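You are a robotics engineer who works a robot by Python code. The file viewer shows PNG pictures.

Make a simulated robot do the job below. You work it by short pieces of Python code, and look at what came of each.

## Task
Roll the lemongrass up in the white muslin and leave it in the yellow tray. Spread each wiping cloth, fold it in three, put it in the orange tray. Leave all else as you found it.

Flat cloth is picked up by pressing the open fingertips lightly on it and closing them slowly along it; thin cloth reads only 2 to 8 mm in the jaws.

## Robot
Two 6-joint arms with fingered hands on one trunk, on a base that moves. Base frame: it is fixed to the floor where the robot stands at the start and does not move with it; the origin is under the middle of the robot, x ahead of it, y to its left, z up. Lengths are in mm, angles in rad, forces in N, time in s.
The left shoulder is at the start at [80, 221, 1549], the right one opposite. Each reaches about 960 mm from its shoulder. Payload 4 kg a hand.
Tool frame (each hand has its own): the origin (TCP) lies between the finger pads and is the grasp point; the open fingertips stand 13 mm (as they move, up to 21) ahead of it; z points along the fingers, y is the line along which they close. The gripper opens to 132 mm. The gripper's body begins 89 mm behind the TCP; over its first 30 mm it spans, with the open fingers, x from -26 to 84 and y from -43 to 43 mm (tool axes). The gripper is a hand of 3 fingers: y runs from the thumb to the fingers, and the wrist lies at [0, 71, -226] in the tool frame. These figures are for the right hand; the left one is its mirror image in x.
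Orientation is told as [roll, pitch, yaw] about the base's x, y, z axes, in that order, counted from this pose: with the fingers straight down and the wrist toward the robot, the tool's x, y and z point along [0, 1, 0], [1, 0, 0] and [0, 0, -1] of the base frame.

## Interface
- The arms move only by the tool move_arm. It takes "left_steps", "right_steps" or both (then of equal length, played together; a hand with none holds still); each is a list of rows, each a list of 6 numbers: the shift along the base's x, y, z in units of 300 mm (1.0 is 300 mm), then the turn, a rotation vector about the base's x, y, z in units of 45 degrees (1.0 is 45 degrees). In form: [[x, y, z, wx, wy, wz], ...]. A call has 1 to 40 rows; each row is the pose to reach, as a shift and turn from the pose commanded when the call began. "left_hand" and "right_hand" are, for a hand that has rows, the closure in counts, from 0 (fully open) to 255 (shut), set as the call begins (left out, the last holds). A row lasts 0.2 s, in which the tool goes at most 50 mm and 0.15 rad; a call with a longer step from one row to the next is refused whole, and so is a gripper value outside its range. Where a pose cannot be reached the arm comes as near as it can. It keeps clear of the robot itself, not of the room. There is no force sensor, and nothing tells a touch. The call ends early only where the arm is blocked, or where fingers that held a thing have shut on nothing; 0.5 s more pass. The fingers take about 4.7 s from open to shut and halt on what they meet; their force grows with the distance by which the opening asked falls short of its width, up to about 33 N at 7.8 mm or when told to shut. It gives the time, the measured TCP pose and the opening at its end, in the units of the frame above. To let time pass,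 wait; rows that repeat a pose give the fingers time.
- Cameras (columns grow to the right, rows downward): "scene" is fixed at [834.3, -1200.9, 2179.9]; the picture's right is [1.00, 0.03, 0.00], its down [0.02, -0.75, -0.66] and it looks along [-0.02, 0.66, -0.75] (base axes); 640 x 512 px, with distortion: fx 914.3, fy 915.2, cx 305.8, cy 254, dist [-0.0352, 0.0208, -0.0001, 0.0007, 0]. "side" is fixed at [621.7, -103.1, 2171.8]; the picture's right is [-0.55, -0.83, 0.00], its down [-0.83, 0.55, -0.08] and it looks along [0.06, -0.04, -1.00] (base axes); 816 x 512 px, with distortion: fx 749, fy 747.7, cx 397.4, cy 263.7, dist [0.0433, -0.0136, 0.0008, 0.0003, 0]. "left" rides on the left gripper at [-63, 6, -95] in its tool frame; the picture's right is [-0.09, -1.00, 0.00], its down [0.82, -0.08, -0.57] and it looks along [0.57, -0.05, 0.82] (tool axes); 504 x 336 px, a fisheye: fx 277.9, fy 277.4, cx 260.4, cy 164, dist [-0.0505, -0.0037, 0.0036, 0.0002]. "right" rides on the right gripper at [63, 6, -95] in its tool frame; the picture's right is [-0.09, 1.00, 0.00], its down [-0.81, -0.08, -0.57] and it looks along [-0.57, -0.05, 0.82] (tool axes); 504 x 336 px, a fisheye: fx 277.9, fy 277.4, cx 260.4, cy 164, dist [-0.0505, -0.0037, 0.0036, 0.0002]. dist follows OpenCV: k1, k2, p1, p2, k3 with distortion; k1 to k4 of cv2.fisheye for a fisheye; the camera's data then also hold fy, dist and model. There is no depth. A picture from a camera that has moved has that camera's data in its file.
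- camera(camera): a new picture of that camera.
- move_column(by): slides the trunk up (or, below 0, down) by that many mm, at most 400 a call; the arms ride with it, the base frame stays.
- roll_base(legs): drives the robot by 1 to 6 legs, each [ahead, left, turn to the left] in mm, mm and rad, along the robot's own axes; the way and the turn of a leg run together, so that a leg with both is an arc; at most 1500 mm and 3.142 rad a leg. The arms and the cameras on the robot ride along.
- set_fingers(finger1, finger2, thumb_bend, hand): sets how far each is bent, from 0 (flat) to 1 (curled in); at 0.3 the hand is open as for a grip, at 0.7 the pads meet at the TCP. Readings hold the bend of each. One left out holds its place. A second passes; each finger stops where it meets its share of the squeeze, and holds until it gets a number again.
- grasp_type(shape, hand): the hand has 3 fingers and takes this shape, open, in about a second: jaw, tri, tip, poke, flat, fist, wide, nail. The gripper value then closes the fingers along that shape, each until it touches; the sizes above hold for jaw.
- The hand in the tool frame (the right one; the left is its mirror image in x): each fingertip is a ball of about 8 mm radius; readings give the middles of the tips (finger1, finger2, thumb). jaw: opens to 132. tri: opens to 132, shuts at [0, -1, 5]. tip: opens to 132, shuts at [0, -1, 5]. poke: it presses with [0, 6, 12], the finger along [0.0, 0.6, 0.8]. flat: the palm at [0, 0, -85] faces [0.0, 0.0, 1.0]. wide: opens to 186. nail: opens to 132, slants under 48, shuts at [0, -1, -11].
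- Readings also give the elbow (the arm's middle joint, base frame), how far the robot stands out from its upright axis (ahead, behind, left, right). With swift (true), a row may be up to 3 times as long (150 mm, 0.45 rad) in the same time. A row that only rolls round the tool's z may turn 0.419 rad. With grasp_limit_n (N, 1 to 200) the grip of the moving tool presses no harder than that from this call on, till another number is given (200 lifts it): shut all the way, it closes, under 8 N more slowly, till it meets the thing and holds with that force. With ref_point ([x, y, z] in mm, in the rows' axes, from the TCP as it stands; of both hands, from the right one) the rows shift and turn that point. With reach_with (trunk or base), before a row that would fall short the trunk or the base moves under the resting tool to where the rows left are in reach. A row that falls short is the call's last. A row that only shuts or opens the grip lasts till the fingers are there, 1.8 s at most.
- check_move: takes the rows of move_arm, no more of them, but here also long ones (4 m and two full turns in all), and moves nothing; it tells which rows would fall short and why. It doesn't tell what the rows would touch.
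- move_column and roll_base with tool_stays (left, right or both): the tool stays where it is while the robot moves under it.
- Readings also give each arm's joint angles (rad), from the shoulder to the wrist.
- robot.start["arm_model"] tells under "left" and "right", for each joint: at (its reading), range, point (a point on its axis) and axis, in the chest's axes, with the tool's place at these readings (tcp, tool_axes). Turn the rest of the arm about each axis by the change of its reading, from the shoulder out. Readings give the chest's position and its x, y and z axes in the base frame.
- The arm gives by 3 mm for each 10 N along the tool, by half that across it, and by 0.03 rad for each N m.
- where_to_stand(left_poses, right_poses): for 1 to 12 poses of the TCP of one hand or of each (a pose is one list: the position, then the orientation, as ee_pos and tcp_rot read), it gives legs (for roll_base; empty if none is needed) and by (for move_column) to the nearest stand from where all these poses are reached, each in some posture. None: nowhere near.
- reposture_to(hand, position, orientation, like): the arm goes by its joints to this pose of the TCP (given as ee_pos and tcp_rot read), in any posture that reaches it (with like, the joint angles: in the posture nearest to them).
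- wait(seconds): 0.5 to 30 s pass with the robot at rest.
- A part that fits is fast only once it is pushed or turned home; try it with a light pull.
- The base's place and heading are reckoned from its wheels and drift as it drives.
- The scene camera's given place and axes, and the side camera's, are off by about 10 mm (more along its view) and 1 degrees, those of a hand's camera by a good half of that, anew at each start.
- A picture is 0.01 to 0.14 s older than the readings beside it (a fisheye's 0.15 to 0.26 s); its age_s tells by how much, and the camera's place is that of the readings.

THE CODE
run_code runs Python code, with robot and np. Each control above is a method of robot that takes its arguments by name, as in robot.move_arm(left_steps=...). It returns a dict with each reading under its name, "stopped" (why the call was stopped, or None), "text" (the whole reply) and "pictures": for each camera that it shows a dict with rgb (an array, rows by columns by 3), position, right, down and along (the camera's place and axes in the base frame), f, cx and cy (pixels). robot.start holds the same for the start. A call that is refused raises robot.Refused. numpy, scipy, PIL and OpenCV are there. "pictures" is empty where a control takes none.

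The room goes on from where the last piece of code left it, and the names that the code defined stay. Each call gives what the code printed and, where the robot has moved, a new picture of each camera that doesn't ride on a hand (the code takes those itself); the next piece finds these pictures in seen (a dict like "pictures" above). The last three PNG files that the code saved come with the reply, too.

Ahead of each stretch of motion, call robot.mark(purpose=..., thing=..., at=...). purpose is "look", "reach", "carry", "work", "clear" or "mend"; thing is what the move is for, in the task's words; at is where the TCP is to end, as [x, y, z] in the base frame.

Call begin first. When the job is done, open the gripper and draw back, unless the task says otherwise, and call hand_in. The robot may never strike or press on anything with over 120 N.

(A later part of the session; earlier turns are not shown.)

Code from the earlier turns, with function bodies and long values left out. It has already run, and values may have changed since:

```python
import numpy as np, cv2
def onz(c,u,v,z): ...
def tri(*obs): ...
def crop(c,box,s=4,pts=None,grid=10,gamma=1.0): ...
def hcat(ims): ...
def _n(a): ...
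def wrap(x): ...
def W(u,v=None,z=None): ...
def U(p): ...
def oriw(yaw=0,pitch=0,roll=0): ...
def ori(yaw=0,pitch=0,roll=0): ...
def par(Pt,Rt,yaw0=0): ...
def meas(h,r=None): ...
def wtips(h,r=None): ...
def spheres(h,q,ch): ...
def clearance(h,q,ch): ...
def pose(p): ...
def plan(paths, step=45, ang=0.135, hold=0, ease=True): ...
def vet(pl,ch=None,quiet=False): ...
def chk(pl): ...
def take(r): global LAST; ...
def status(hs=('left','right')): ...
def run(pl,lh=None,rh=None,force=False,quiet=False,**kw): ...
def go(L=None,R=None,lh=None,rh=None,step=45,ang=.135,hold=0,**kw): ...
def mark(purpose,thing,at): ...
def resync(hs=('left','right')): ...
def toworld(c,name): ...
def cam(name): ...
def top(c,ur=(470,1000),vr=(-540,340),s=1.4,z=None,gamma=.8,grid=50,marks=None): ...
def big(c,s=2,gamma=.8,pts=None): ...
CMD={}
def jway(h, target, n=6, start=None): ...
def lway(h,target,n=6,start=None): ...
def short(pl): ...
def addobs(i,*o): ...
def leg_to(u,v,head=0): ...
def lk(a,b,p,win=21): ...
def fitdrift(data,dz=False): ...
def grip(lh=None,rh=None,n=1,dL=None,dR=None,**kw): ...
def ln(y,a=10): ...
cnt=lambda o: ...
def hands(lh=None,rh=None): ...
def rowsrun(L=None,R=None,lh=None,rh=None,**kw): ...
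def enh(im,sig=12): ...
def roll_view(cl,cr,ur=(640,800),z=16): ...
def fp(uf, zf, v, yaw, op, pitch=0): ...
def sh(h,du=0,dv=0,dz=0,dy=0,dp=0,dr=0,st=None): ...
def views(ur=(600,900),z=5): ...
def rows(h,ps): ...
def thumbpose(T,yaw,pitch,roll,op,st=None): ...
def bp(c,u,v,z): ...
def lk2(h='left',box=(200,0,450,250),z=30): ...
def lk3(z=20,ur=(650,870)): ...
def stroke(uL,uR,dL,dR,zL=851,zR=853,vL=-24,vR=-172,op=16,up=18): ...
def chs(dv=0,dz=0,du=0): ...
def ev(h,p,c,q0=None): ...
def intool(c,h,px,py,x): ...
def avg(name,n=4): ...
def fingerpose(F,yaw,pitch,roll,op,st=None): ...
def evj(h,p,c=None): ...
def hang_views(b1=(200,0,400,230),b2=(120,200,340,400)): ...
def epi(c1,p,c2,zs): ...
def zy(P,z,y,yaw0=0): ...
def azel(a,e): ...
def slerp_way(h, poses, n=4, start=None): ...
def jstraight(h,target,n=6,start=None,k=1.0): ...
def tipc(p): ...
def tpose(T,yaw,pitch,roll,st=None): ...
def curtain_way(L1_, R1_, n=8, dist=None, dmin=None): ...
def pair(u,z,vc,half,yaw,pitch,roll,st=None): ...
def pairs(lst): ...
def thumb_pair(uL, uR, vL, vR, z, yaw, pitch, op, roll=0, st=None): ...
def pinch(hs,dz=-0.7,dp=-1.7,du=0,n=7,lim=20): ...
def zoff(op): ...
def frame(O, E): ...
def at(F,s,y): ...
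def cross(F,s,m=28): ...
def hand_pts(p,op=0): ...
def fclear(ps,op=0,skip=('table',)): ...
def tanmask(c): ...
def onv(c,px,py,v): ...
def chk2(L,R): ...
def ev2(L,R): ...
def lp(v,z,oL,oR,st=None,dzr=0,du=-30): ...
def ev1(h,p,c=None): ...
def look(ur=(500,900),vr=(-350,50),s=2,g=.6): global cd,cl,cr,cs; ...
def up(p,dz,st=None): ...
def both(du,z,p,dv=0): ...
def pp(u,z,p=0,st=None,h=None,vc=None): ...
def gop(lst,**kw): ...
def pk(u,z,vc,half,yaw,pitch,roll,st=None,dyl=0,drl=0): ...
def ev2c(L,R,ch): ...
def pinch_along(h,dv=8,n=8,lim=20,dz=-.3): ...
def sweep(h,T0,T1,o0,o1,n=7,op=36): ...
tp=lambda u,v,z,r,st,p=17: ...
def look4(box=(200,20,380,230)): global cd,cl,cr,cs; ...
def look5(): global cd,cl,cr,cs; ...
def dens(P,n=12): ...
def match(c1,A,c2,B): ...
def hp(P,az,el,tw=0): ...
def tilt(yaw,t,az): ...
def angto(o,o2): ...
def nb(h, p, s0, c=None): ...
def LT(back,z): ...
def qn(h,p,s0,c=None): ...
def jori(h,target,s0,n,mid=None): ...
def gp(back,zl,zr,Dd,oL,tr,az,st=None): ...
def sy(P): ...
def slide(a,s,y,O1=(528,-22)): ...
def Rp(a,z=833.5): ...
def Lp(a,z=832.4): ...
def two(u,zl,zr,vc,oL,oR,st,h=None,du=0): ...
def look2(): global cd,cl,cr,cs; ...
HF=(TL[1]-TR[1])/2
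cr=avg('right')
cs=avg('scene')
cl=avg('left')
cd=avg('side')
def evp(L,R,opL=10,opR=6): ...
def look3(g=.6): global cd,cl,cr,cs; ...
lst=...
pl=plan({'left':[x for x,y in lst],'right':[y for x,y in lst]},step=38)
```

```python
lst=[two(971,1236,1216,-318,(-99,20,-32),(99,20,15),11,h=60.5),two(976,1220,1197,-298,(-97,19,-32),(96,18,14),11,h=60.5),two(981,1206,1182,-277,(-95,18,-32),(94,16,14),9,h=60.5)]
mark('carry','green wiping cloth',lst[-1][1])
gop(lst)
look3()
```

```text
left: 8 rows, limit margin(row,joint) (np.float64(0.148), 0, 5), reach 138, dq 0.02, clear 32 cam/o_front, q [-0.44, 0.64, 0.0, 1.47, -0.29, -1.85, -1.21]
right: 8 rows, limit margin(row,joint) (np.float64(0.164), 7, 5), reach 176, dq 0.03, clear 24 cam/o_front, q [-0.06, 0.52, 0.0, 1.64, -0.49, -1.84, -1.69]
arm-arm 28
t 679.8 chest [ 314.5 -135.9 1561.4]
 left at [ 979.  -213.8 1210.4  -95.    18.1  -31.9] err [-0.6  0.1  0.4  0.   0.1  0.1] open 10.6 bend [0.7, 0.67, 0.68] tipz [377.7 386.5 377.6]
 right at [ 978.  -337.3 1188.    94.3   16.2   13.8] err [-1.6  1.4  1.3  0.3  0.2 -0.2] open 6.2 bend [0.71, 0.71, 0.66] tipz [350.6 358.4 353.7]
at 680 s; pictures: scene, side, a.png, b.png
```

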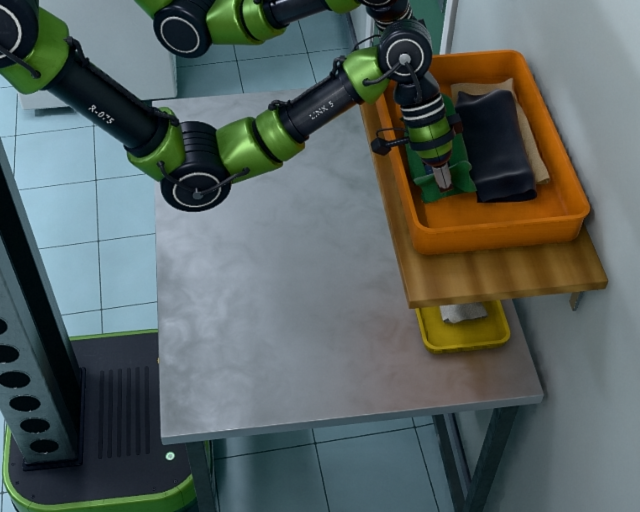

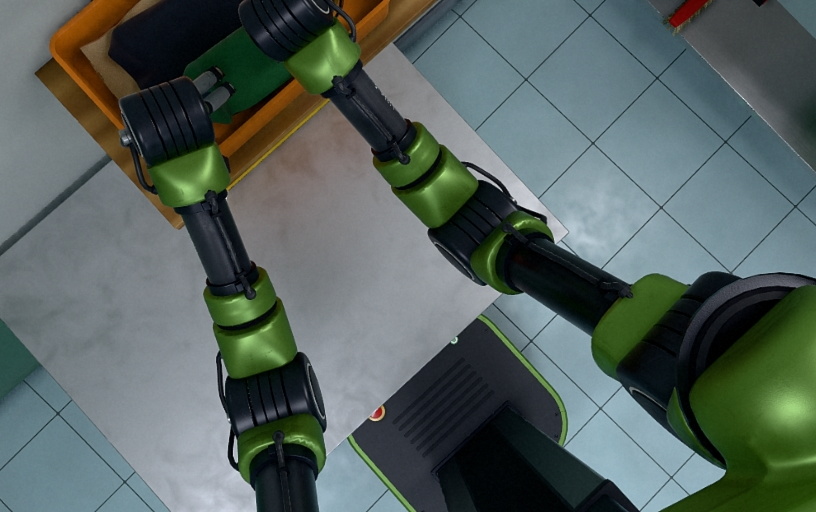

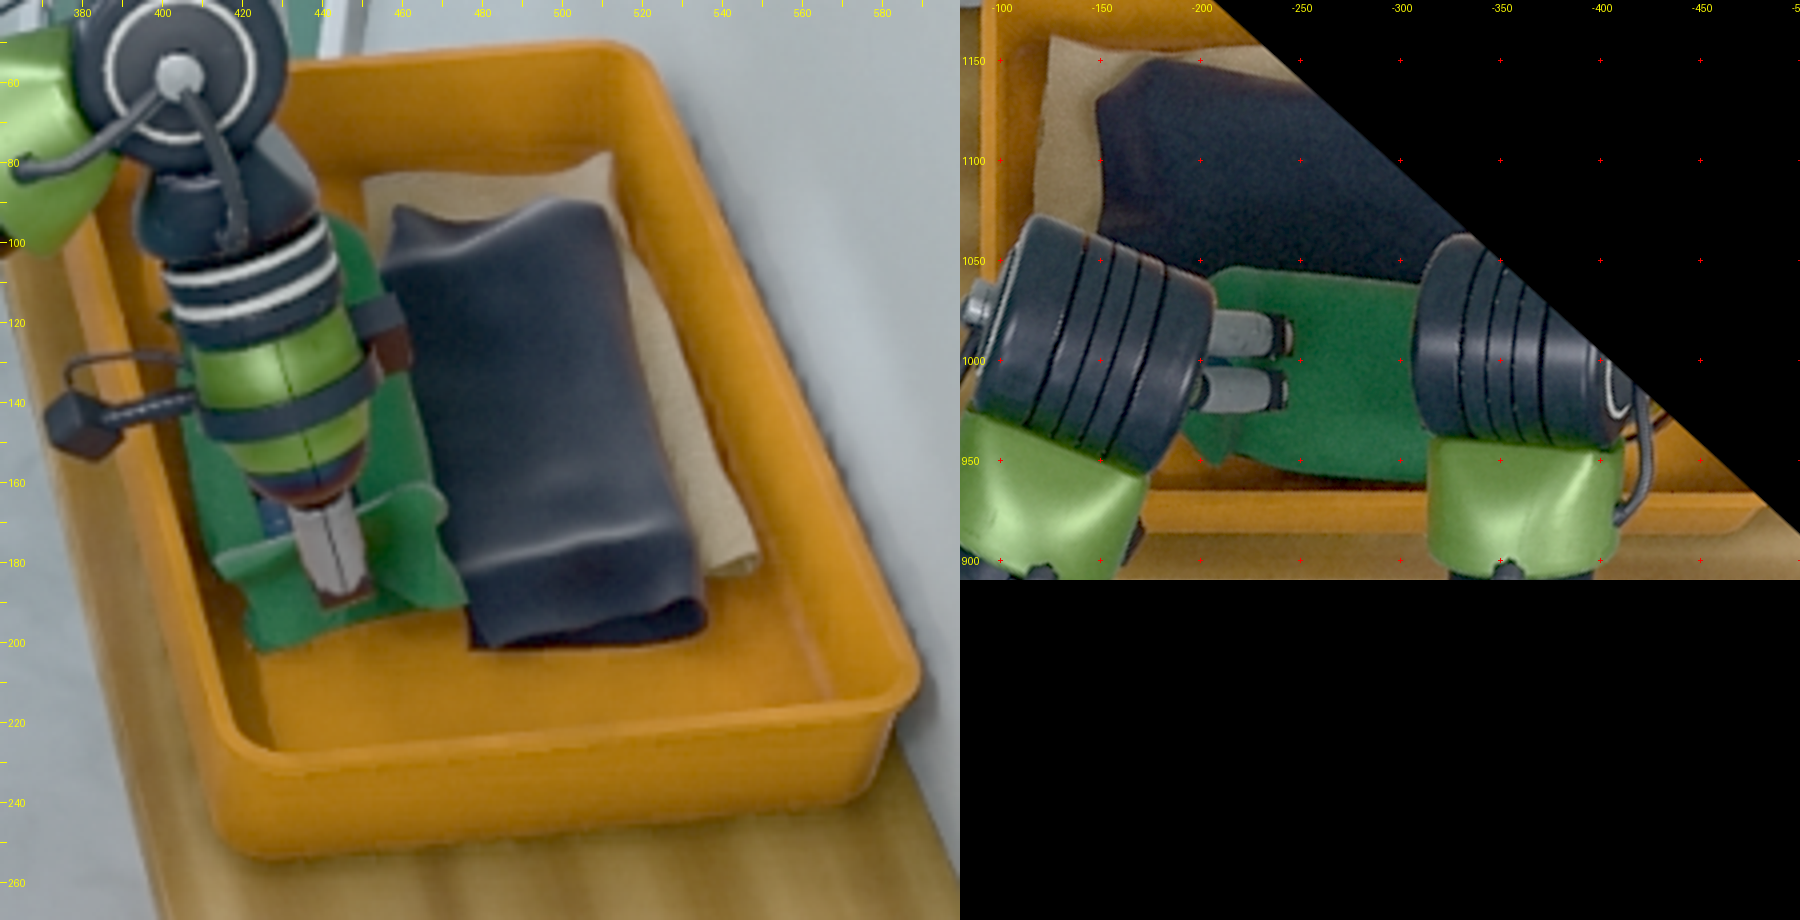

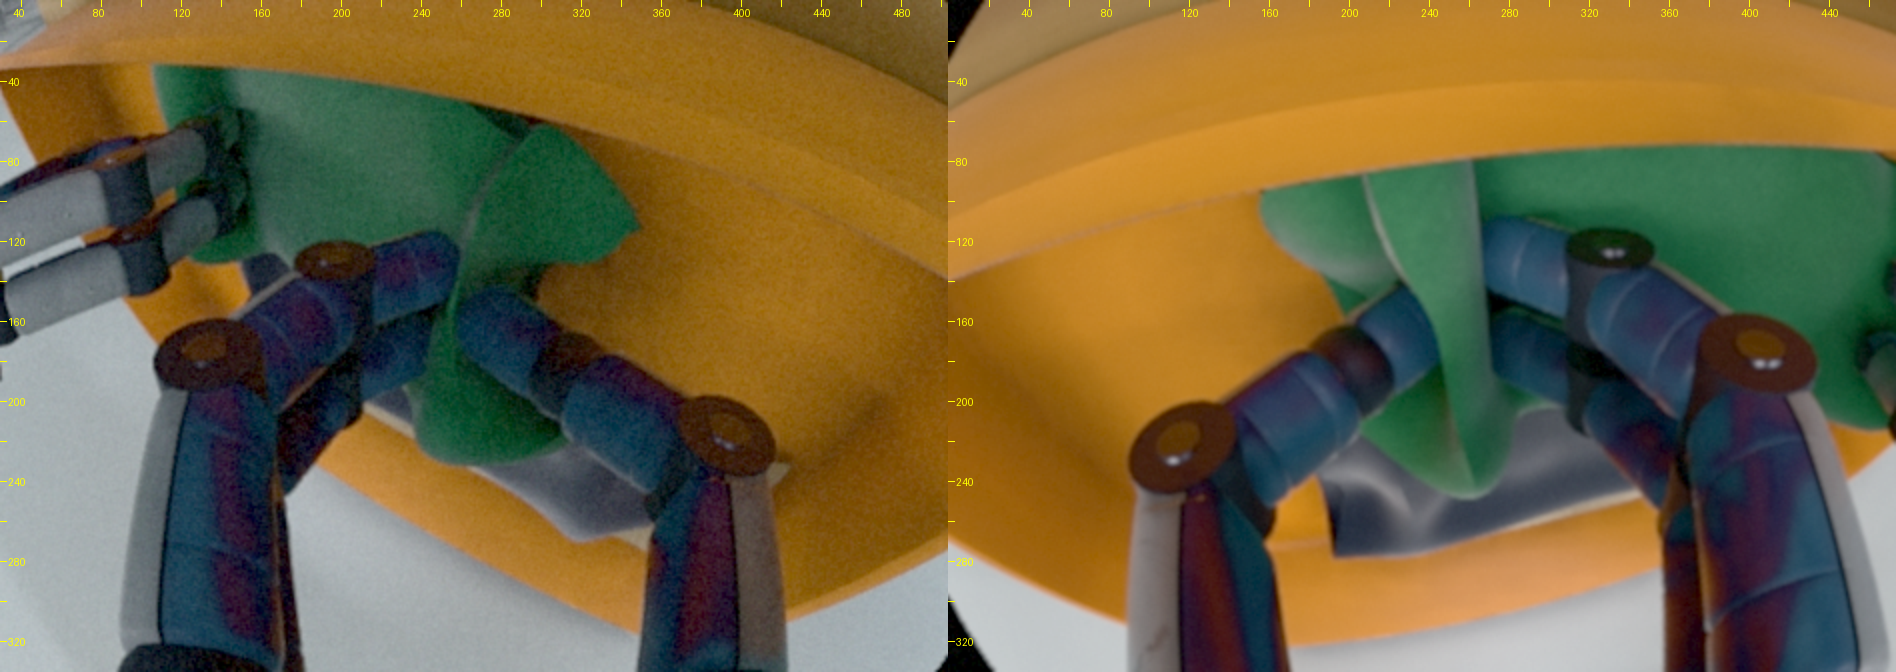

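```python
T0=wtips('right')[2]+(CMD['right'][:3]-meas('right')[:3]);print(T0)
n=9;ps=[];OPN=44
for i in range(n):
    b=min(1,(i+1)/(n-1))
    ps.append(thumbpose(T0+np.array([-1*b,-36*b,-4.3*min(1,2.5*b)]),94-2*b,16,14+9*b,6+(OPN-6)*b)[:6])
pl={'right':np.array(ps)}
print(np.round(pl['right'][[0,4,-1]],1),fclear(pl['right'][-1:],OPN,skip=('table','shelf')))
assert not short(pl)
mark('clear','green wiping cloth',ps[-1])
run(pl,rh=cnt(OPN))
look3()
```

```text
[ 981.4 -349.8 1182.2]
[[ 978.7 -341.8 1188.5   93.8   16.    15.1]
 [ 977.4 -351.5 1189.5   92.8   16.    19.6]
 [ 976.5 -359.2 1193.5   92.    16.    23. ]] (np.float64(25.103791290642555), 'o_front')
right: 9 rows, limit margin(row,joint) (np.float64(0.135), 7, 5), reach 178, dq 0.02, clear 24 cam/o_front, q [0.05, 0.52, 0.0, 1.66, -0.3, -1.87, -1.69]
t 682.1 chest [ 314.5 -135.8 1561.4]
 right at [ 975.  -358.3 1194.9   92.    15.9   22.8] err [-1.6  0.8  1.4 -0.  -0.1 -0.2] open 43.7 bend [0.56, 0.57, 0.57] tipz [368.3 374.8 349. ]
at 682 s; pictures: scene, side, a.png, b.png
```

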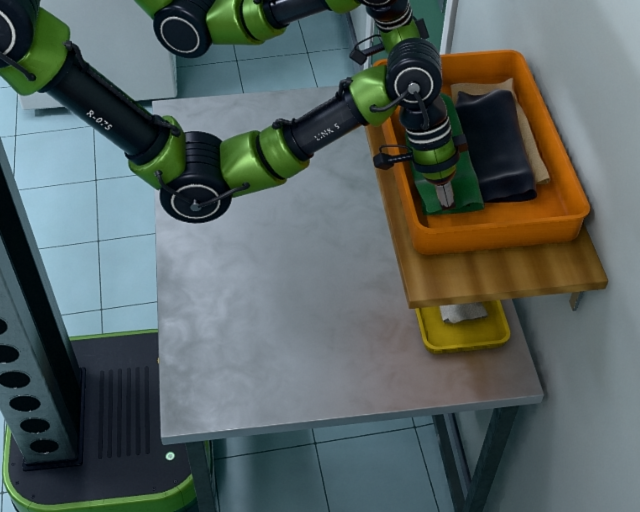

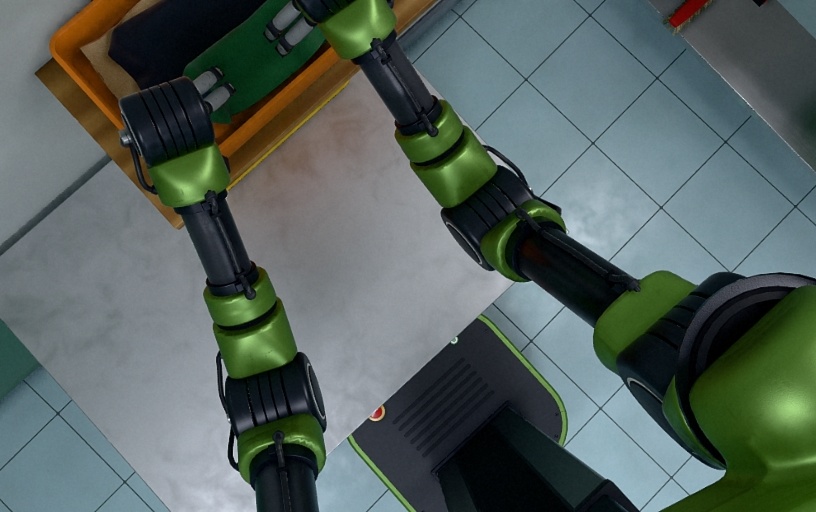

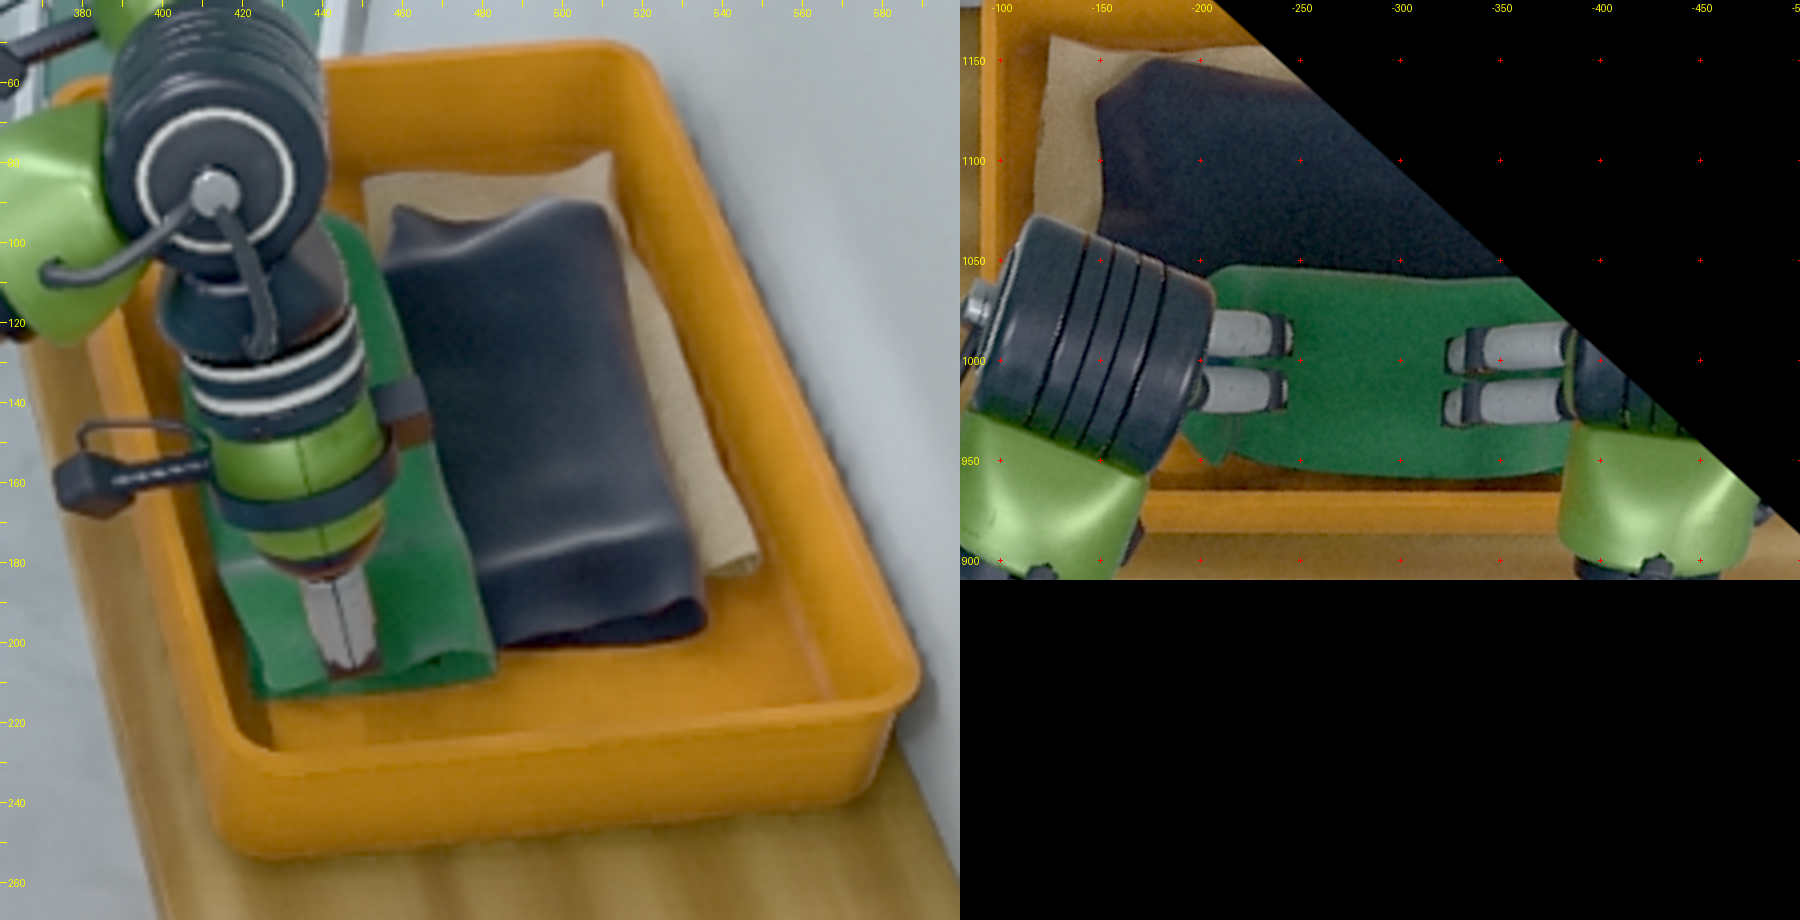

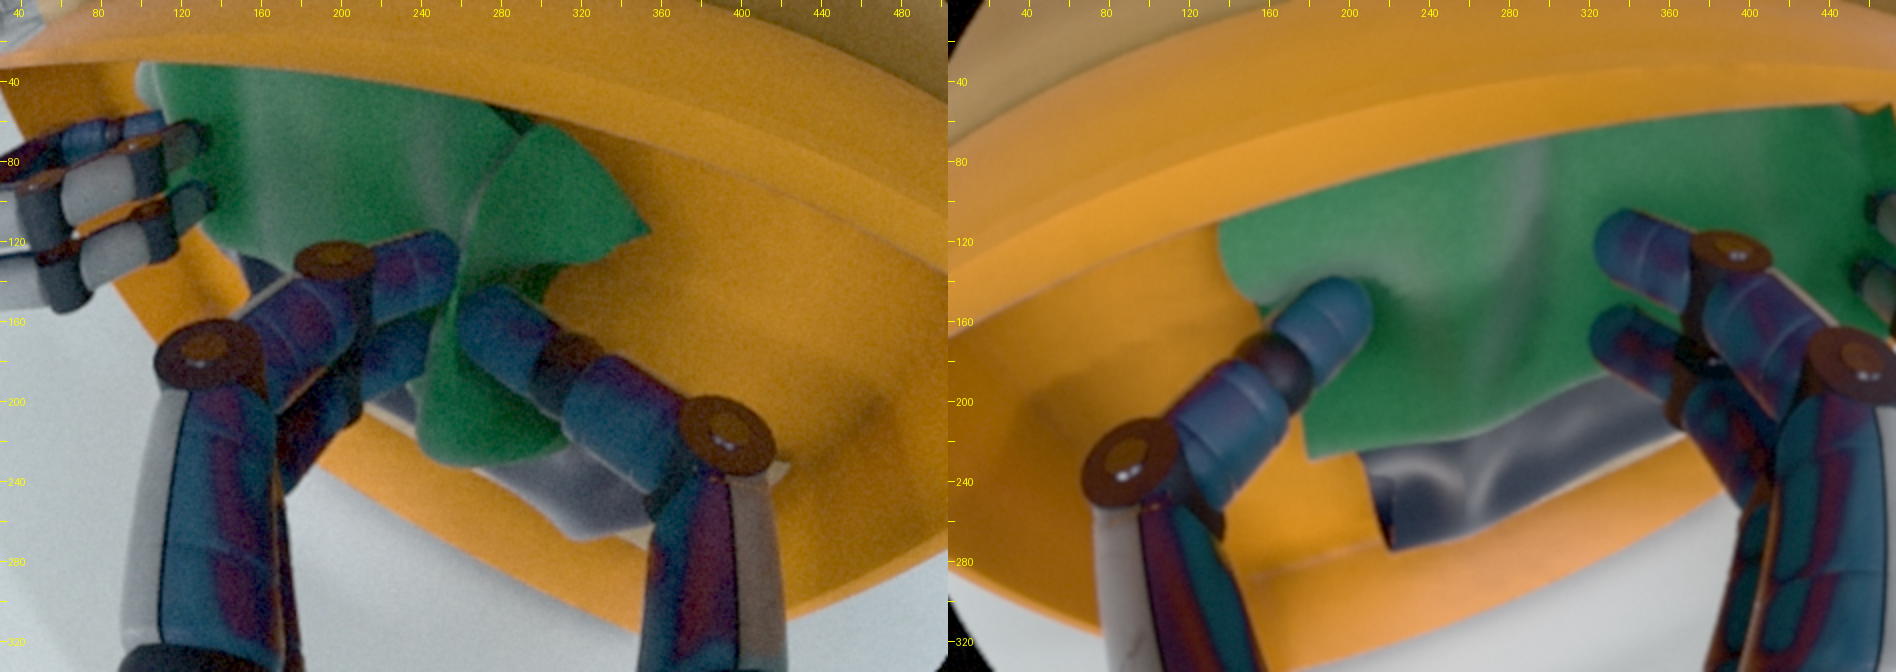

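```python
wl=[tpose((981,-220,1199),-95,17.5,-21,7),tpose((982,-225,1188),-94,17,-14,6),tpose((983,-225,1183),-94,16,-13,5)]
pl=plan({'left':wl},ang=.09);vet({'left':pl['left'],'right':np.tile(CMD['right'],(len(pl['left']),1))});assert not short(pl)
print(fclear(pl['left'],10,skip=('table','shelf')))
mark('carry','green wiping cloth',wl[-1])
run(pl)
look3()
```

```text
left: 6 rows, limit margin(row,joint) (np.float64(0.095), 3, 5), reach 85, dq 0.08, clear 24 cam/o_front, q [-0.56, 0.77, 0.0, 1.19, -0.6, -1.91, -1.2]
right: 6 rows, limit margin(row,joint) (np.float64(0.135), 0, 5), reach 180, dq 0.00, clear 28 cam/o_front, q [0.05, 0.52, 0.0, 1.66, -0.3, -1.87, -1.69]
arm-arm -1
(np.float64(27.487805760876952), 'o_front')
left: 6 rows, limit margin(row,joint) (np.float64(0.095), 3, 5), reach 85, dq 0.08, clear 24 cam/o_front, q [-0.56, 0.77, 0.0, 1.19, -0.6, -1.91, -1.2]
t 684.0 chest [ 314.5 -136.1 1561.4]
 left at [ 981.2 -223.8 1188.4  -94.    16.2  -13. ] err [-0.4  0.1  0.7 -0.   0.2 -0. ] open 10.6 bend [0.7, 0.67, 0.68] tipz [353.3 359.5 357.5]
at 684 s; pictures: scene, side, a.png, b.png
```

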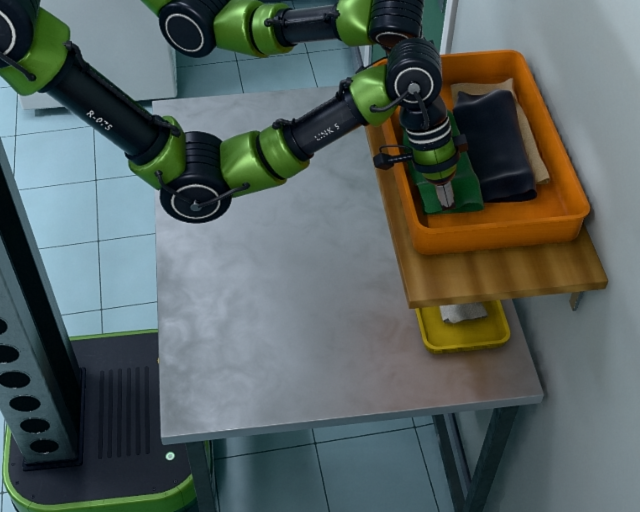

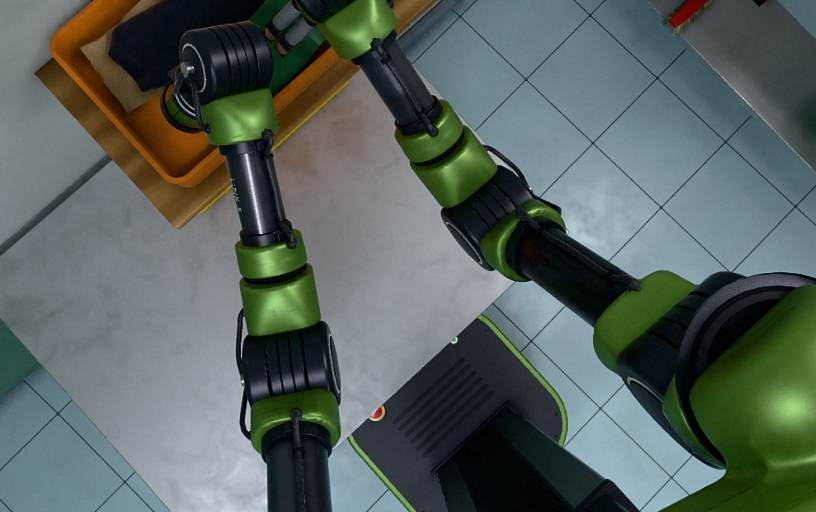

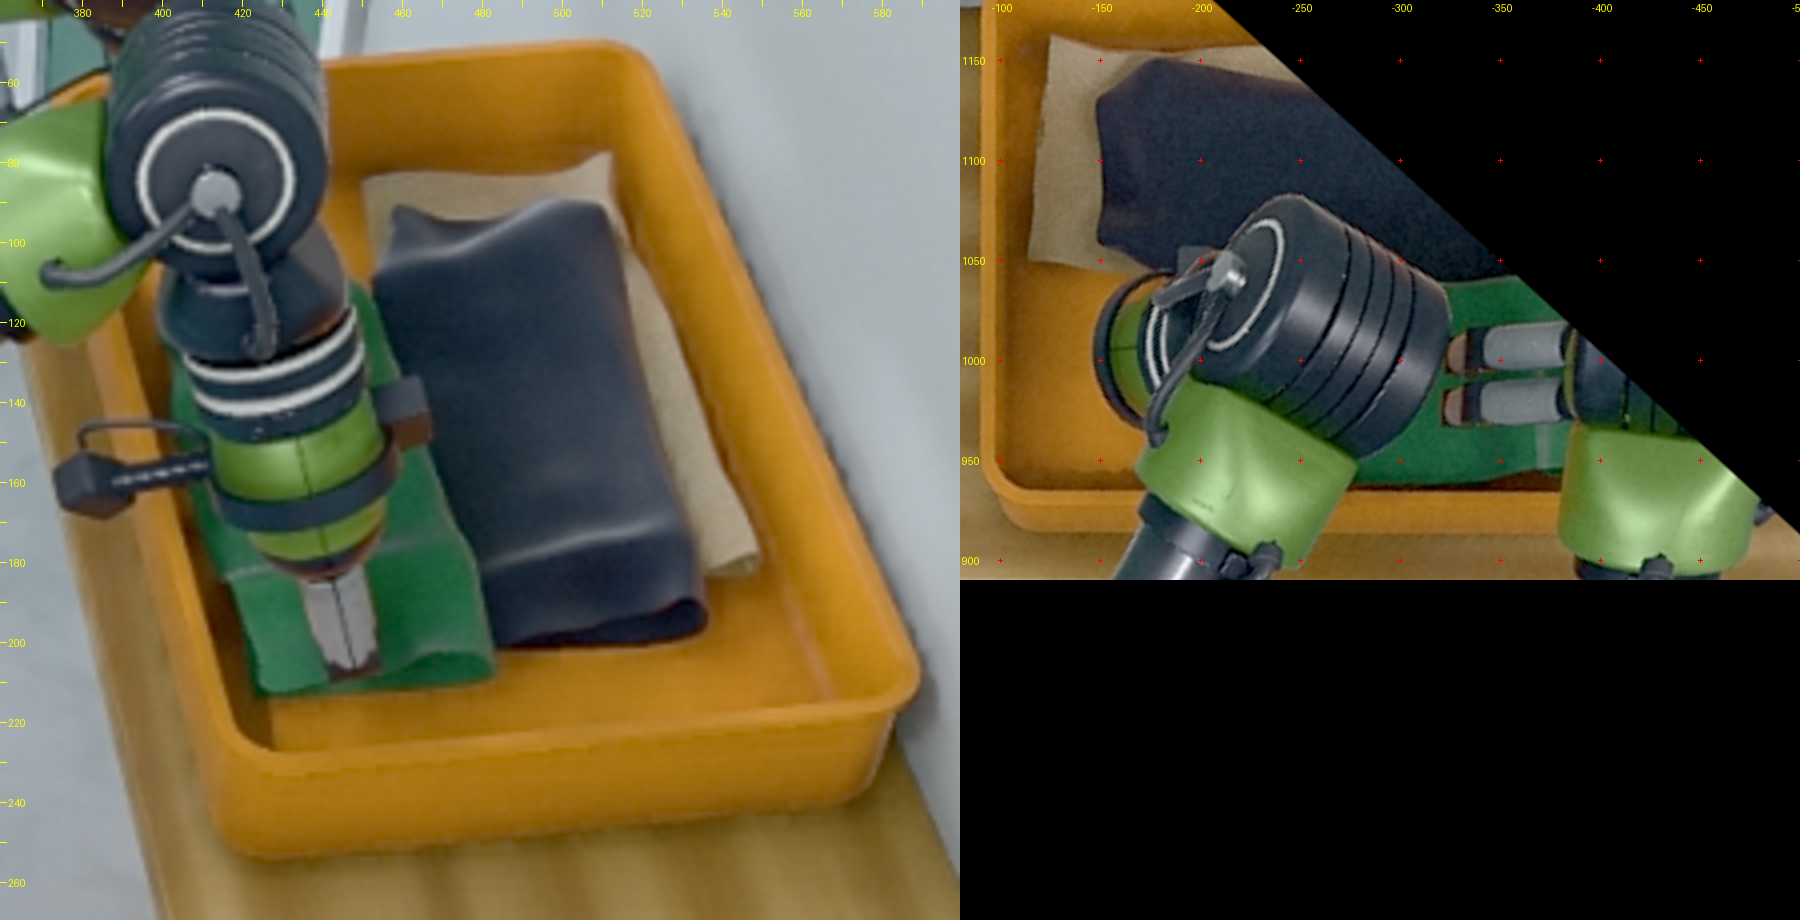

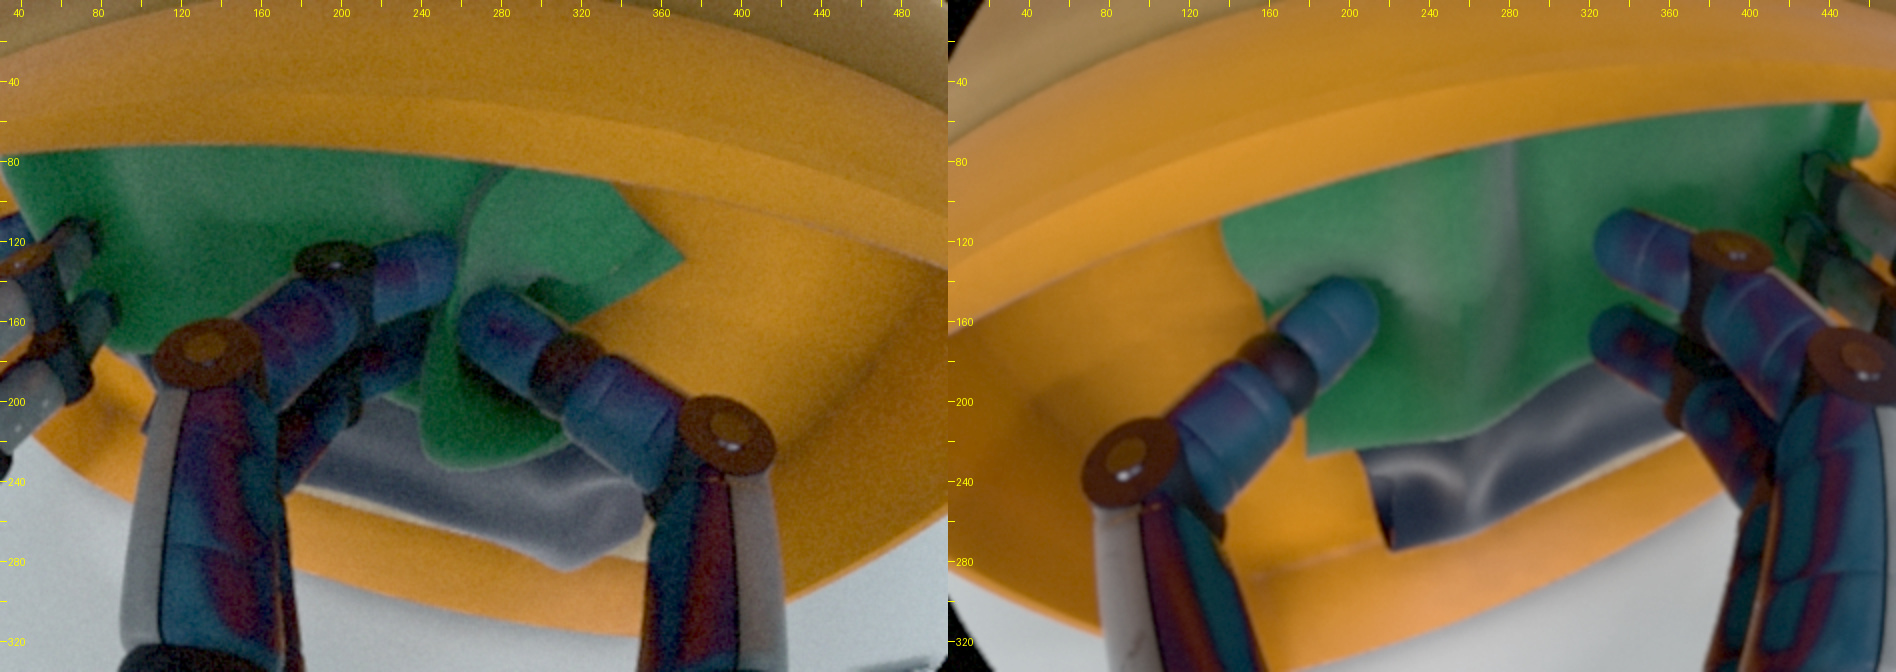

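```python
status(['right'])
wl=[tpose((983,-224,1183),-94,16,-13.5,5),tpose((982,-211,1183),-94,16,-18,4.5)]
wr=[tuple(CMD['right']+np.r_[0,0,-2.6,0,0,0])+(2,),tuple(CMD['right']+np.r_[0,0,-2.8,0,0,0])+(4.5,)]
pl=plan({'left':wl,'right':wr});assert not short(pl)
mark('work','green wiping cloth',wl[-1])
run(pl)
look3()
```

```text
right at [ 975.1 -358.3 1194.7   92.    15.9   22.8] err [-1.5  0.8  1.2 -0.  -0.1 -0.2] open 44.6 bend [0.56, 0.57, 0.56] tipz [368.1 374.6 349.5]
left: 4 rows, limit margin(row,joint) (np.float64(0.099), 0, 5), reach 89, dq 0.03, clear 23 cam/o_front, q [-0.51, 0.71, 0.0, 1.3, -0.51, -1.9, -1.22]
right: 4 rows, limit margin(row,joint) (np.float64(0.141), 0, 5), reach 179, dq 0.00, clear 25 cam/o_front, q [0.05, 0.52, 0.0, 1.65, -0.3, -1.87, -1.69]
arm-arm 6
t 685.2 chest [ 314.2 -135.9 1561.4]
 left at [ 979.6 -209.7 1188.3  -93.9   16.3  -17.8] err [-1.1 -0.2  0.7  0.1  0.3  0.2] open 10.6 bend [0.7, 0.67, 0.68] tipz [353.9 360.6 356.9]
 right at [ 974.4 -358.5 1192.9   91.9   16.1   22.7] err [-2.1  0.6  2.2 -0.1  0.1 -0.3] open 43.2 bend [0.56, 0.57, 0.57] tipz [366.2 372.8 348.5]
at 685 s; pictures: scene, side, a.png, b.png
```

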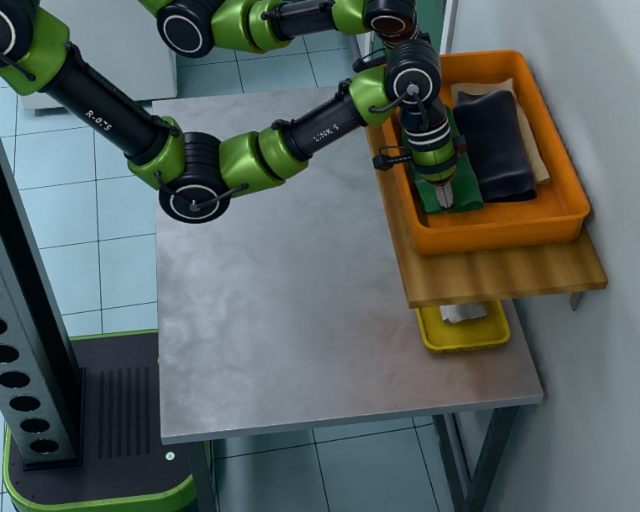

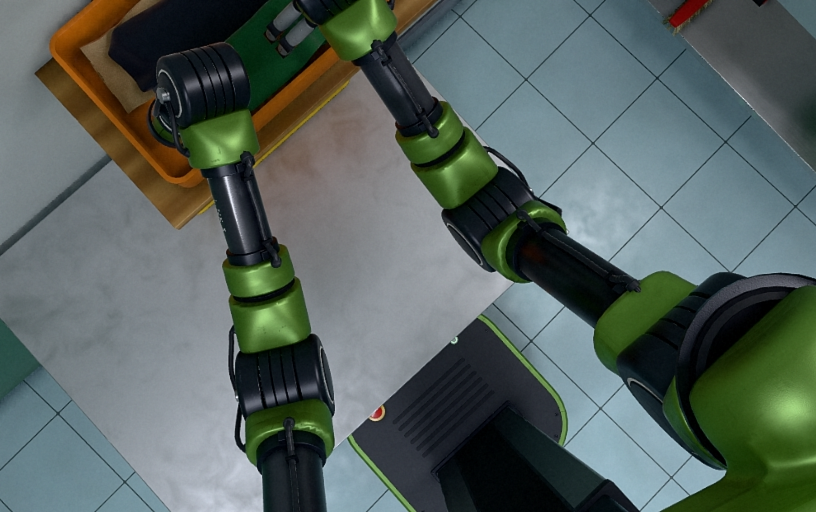

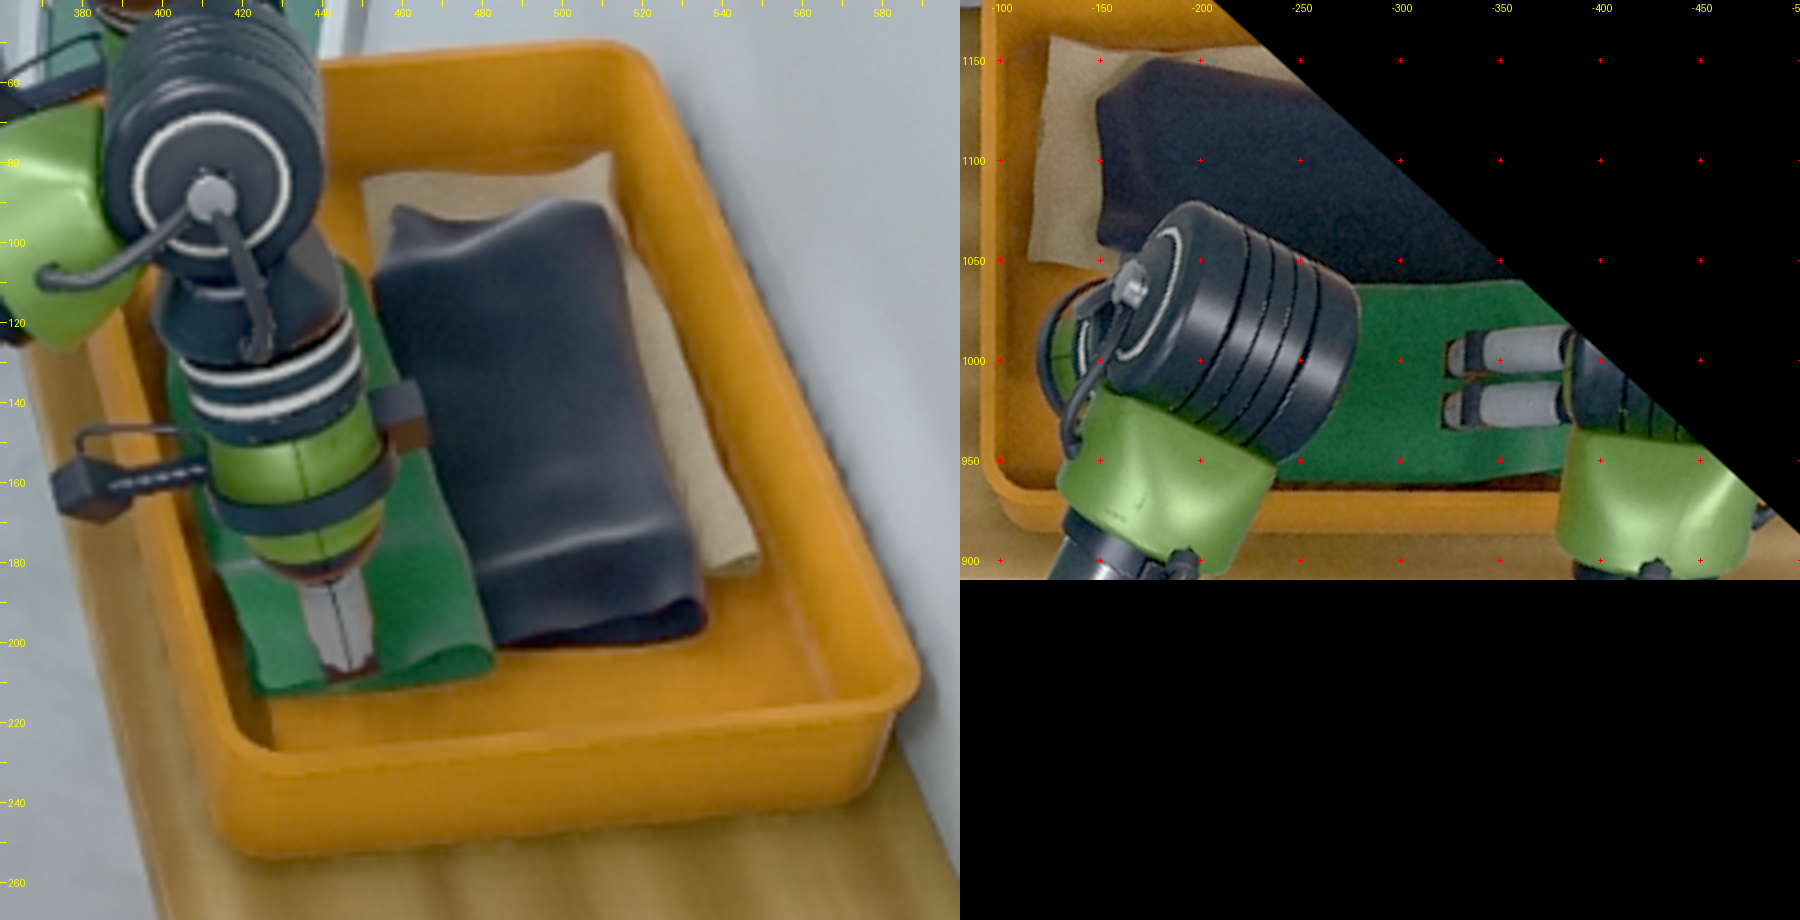

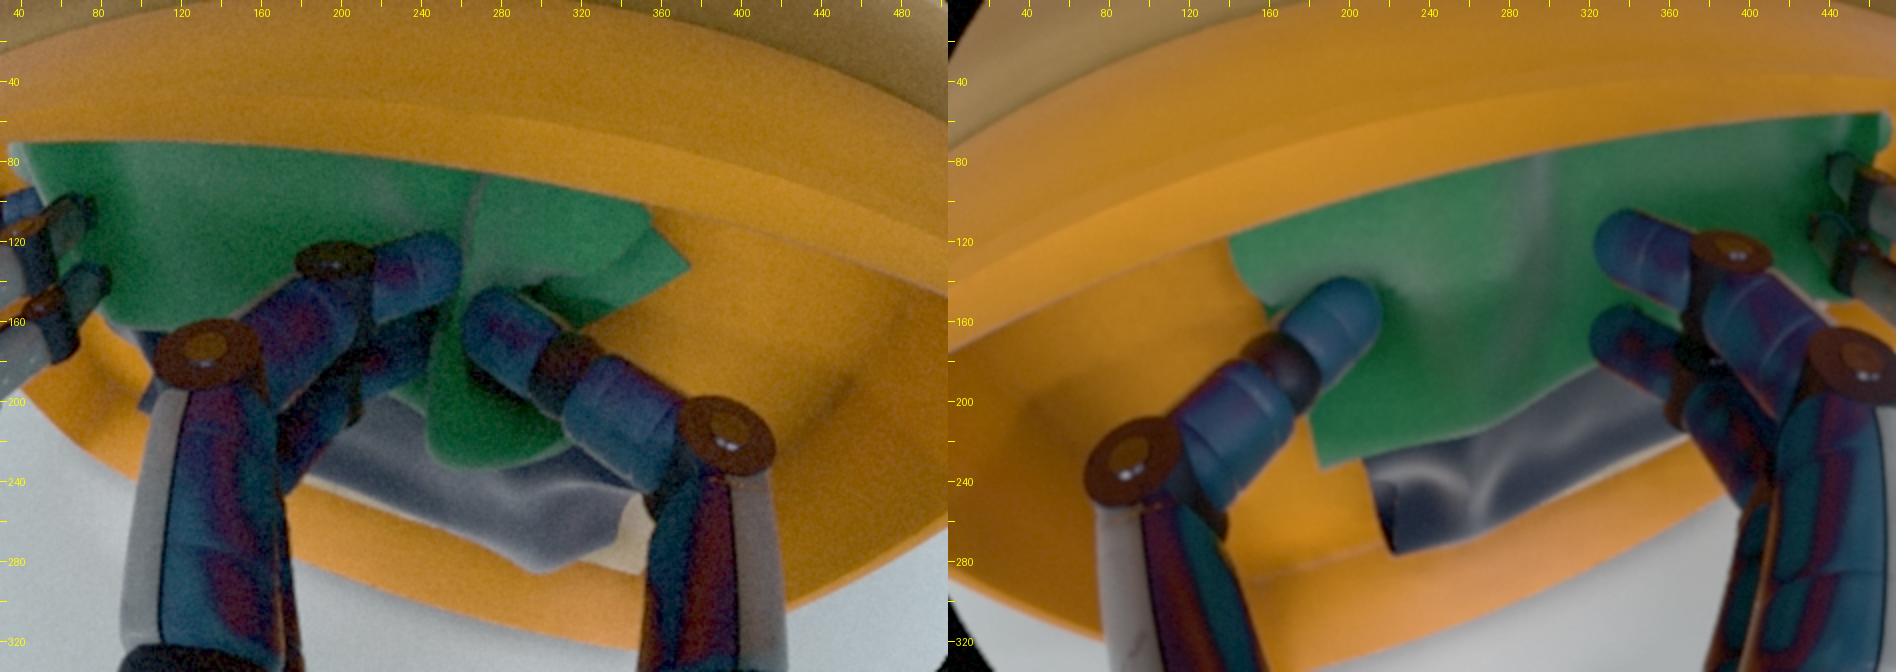

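```python
T0=wtips('left')[2]+(CMD['left'][:3]-meas('left')[:3]);print(T0)
def lsweep(dv,roll,op,zt=1178.6,n=9):
    ps=[]
    for i in range(n):
        b=min(1,(i+1)/(n-1))
        ps.append(thumbpose(T0+np.array([-1*b,dv*b,(zt-T0[2])*min(1,2.5*b)]),-94+2*b,16,-18+(roll+18)*b,10+(op-10)*b)[:6])
    return np.array(ps)
for roll in (-22,-18,-15,-12):
    ps=lsweep(36,roll,42);print(roll,np.round(ps[-1],1),fclear(ps[-1:],42,skip=('table','shelf')),evp(ps[-1],CMD['right'],42,44))
print(np.round(lsweep(36,-16,42),1))
```

```text
[ 980.7 -203.3 1186. ]
-22 [ 976.  -193.3 1193.3  -92.    16.   -22. ] (np.float64(-2.2291341101143303), 'o_left') l mg 0.08(j5) reach 122 cl 28 cam/o_front f -2 o_left | r mg 0.14(j5) reach 179 cl 25 cam/o_front f 25 o_front | aa 64
-18 [ 976.2 -194.3 1191.5  -92.    16.   -18. ] (np.float64(0.6806377112024933), 'o_left') l mg 0.07(j5) reach 113 cl 29 cam/o_front f 1 o_left | r mg 0.14(j5) reach 179 cl 25 cam/o_front f 25 o_front | aa 47
-15 [ 976.4 -195.  1190.1  -92.    16.   -15. ] (np.float64(3.0671317119969252), 'o_left') l mg 0.06(j5) reach 107 cl 28 cam/o_front f 3 o_left | r mg 0.14(j5) reach 179 cl 25 cam/o_front f 25 o_front | aa 35
-12 [ 976.7 -195.5 1188.6  -92.    16.   -12. ] (np.float64(5.853456730708116), 'o_left') l mg 0.05(j5) reach 99 cl 28 cam/o_front f 6 o_left | r mg 0.14(j5) reach 179 cl 25 cam/o_front f 25 o_front | aa 23
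[[ 977.7 -212.5 1192.3  -93.8   16.   -17.8]
 [ 977.5 -210.  1190.5  -93.5   16.   -17.5]
 [ 977.3 -207.4 1188.7  -93.2   16.   -17.2]
 [ 977.  -204.9 1188.7  -93.    16.   -17. ]
 [ 976.8 -202.3 1189.2  -92.8   16.   -16.8]
 [ 976.7 -199.8 1189.6  -92.5   16.   -16.5]
 [ 976.5 -197.3 1190.1  -92.2   16.   -16.2]
 [ 976.4 -194.7 1190.6  -92.    16.   -16. ]
 [ 976.4 -194.7 1190.6  -92.    16.   -16. ]]
at 685 s; pictures: none, as the robot has not moved
```

```python
for dv,roll,op in ((30,-12,42),(28,-12,42),(30,-10,46),(26,-13,38),(30,-12,50)):
    ps=lsweep(dv,roll,op);print(dv,roll,op,np.round(ps[-1],1),evp(ps[-1],CMD['right'],op,44))
```

```text
30 -12 42 [ 976.7 -201.5 1188.6  -92.    16.   -12. ] l mg 0.06(j5) reach 96 cl 28 cam/o_front f 12 o_left | r mg 0.14(j5) reach 179 cl 25 cam/o_front f 25 o_front | aa 17
28 -12 42 [ 976.7 -203.5 1188.6  -92.    16.   -12. ] l mg 0.06(j5) reach 95 cl 28 cam/o_front f 14 o_left | r mg 0.14(j5) reach 179 cl 25 cam/o_front f 25 o_front | aa 15
30 -10 46 [ 976.7 -203.8 1188.   -92.    16.   -10. ] l mg 0.05(j5) reach 91 cl 28 cam/o_front f 14 o_left | r mg 0.14(j5) reach 179 cl 25 cam/o_front f 25 o_front | aa 7
26 -13 38 [ 976.7 -203.4 1188.7  -92.    16.   -13. ] l mg 0.06(j5) reach 98 cl 28 cam/o_front f 14 o_left | r mg 0.14(j5) reach 179 cl 25 cam/o_front f 25 o_front | aa 19
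30 -12 50 [ 976.4 -205.4 1189.4  -92.    16.   -12. ] l mg 0.06(j5) reach 95 cl 29 cam/o_front f 13 o_left | r mg 0.14(j5) reach 179 cl 25 cam/o_front f 25 o_front | aa 13
at 685 s; pictures: none, as the robot has not moved
```

```python
pl={'left':lsweep(29,-13,42,zt=1178.8,n=8)};assert not short(pl)
mark('clear','green wiping cloth',pl['left'][-1])
run(pl,lh=cnt(42))
look3()
```

```text
left: 8 rows, limit margin(row,joint) (np.float64(0.058), 6, 5), reach 98, dq 0.01, clear 26 cam/o_front, q [-0.53, 0.73, 0.0, 1.27, -0.59, -1.95, -1.21]
t 687.1 chest [ 314.1 -136.  1561.4]
 left at [ 975.7 -201.7 1190.1  -92.1   16.2  -13.1] err [-0.9  0.6  0.8 -0.1  0.2 -0.1] open 43.0 bend [0.57, 0.57, 0.57] tipz [358.6 365.4 350.1]
at 687 s; pictures: scene, side, a.png, b.png
```

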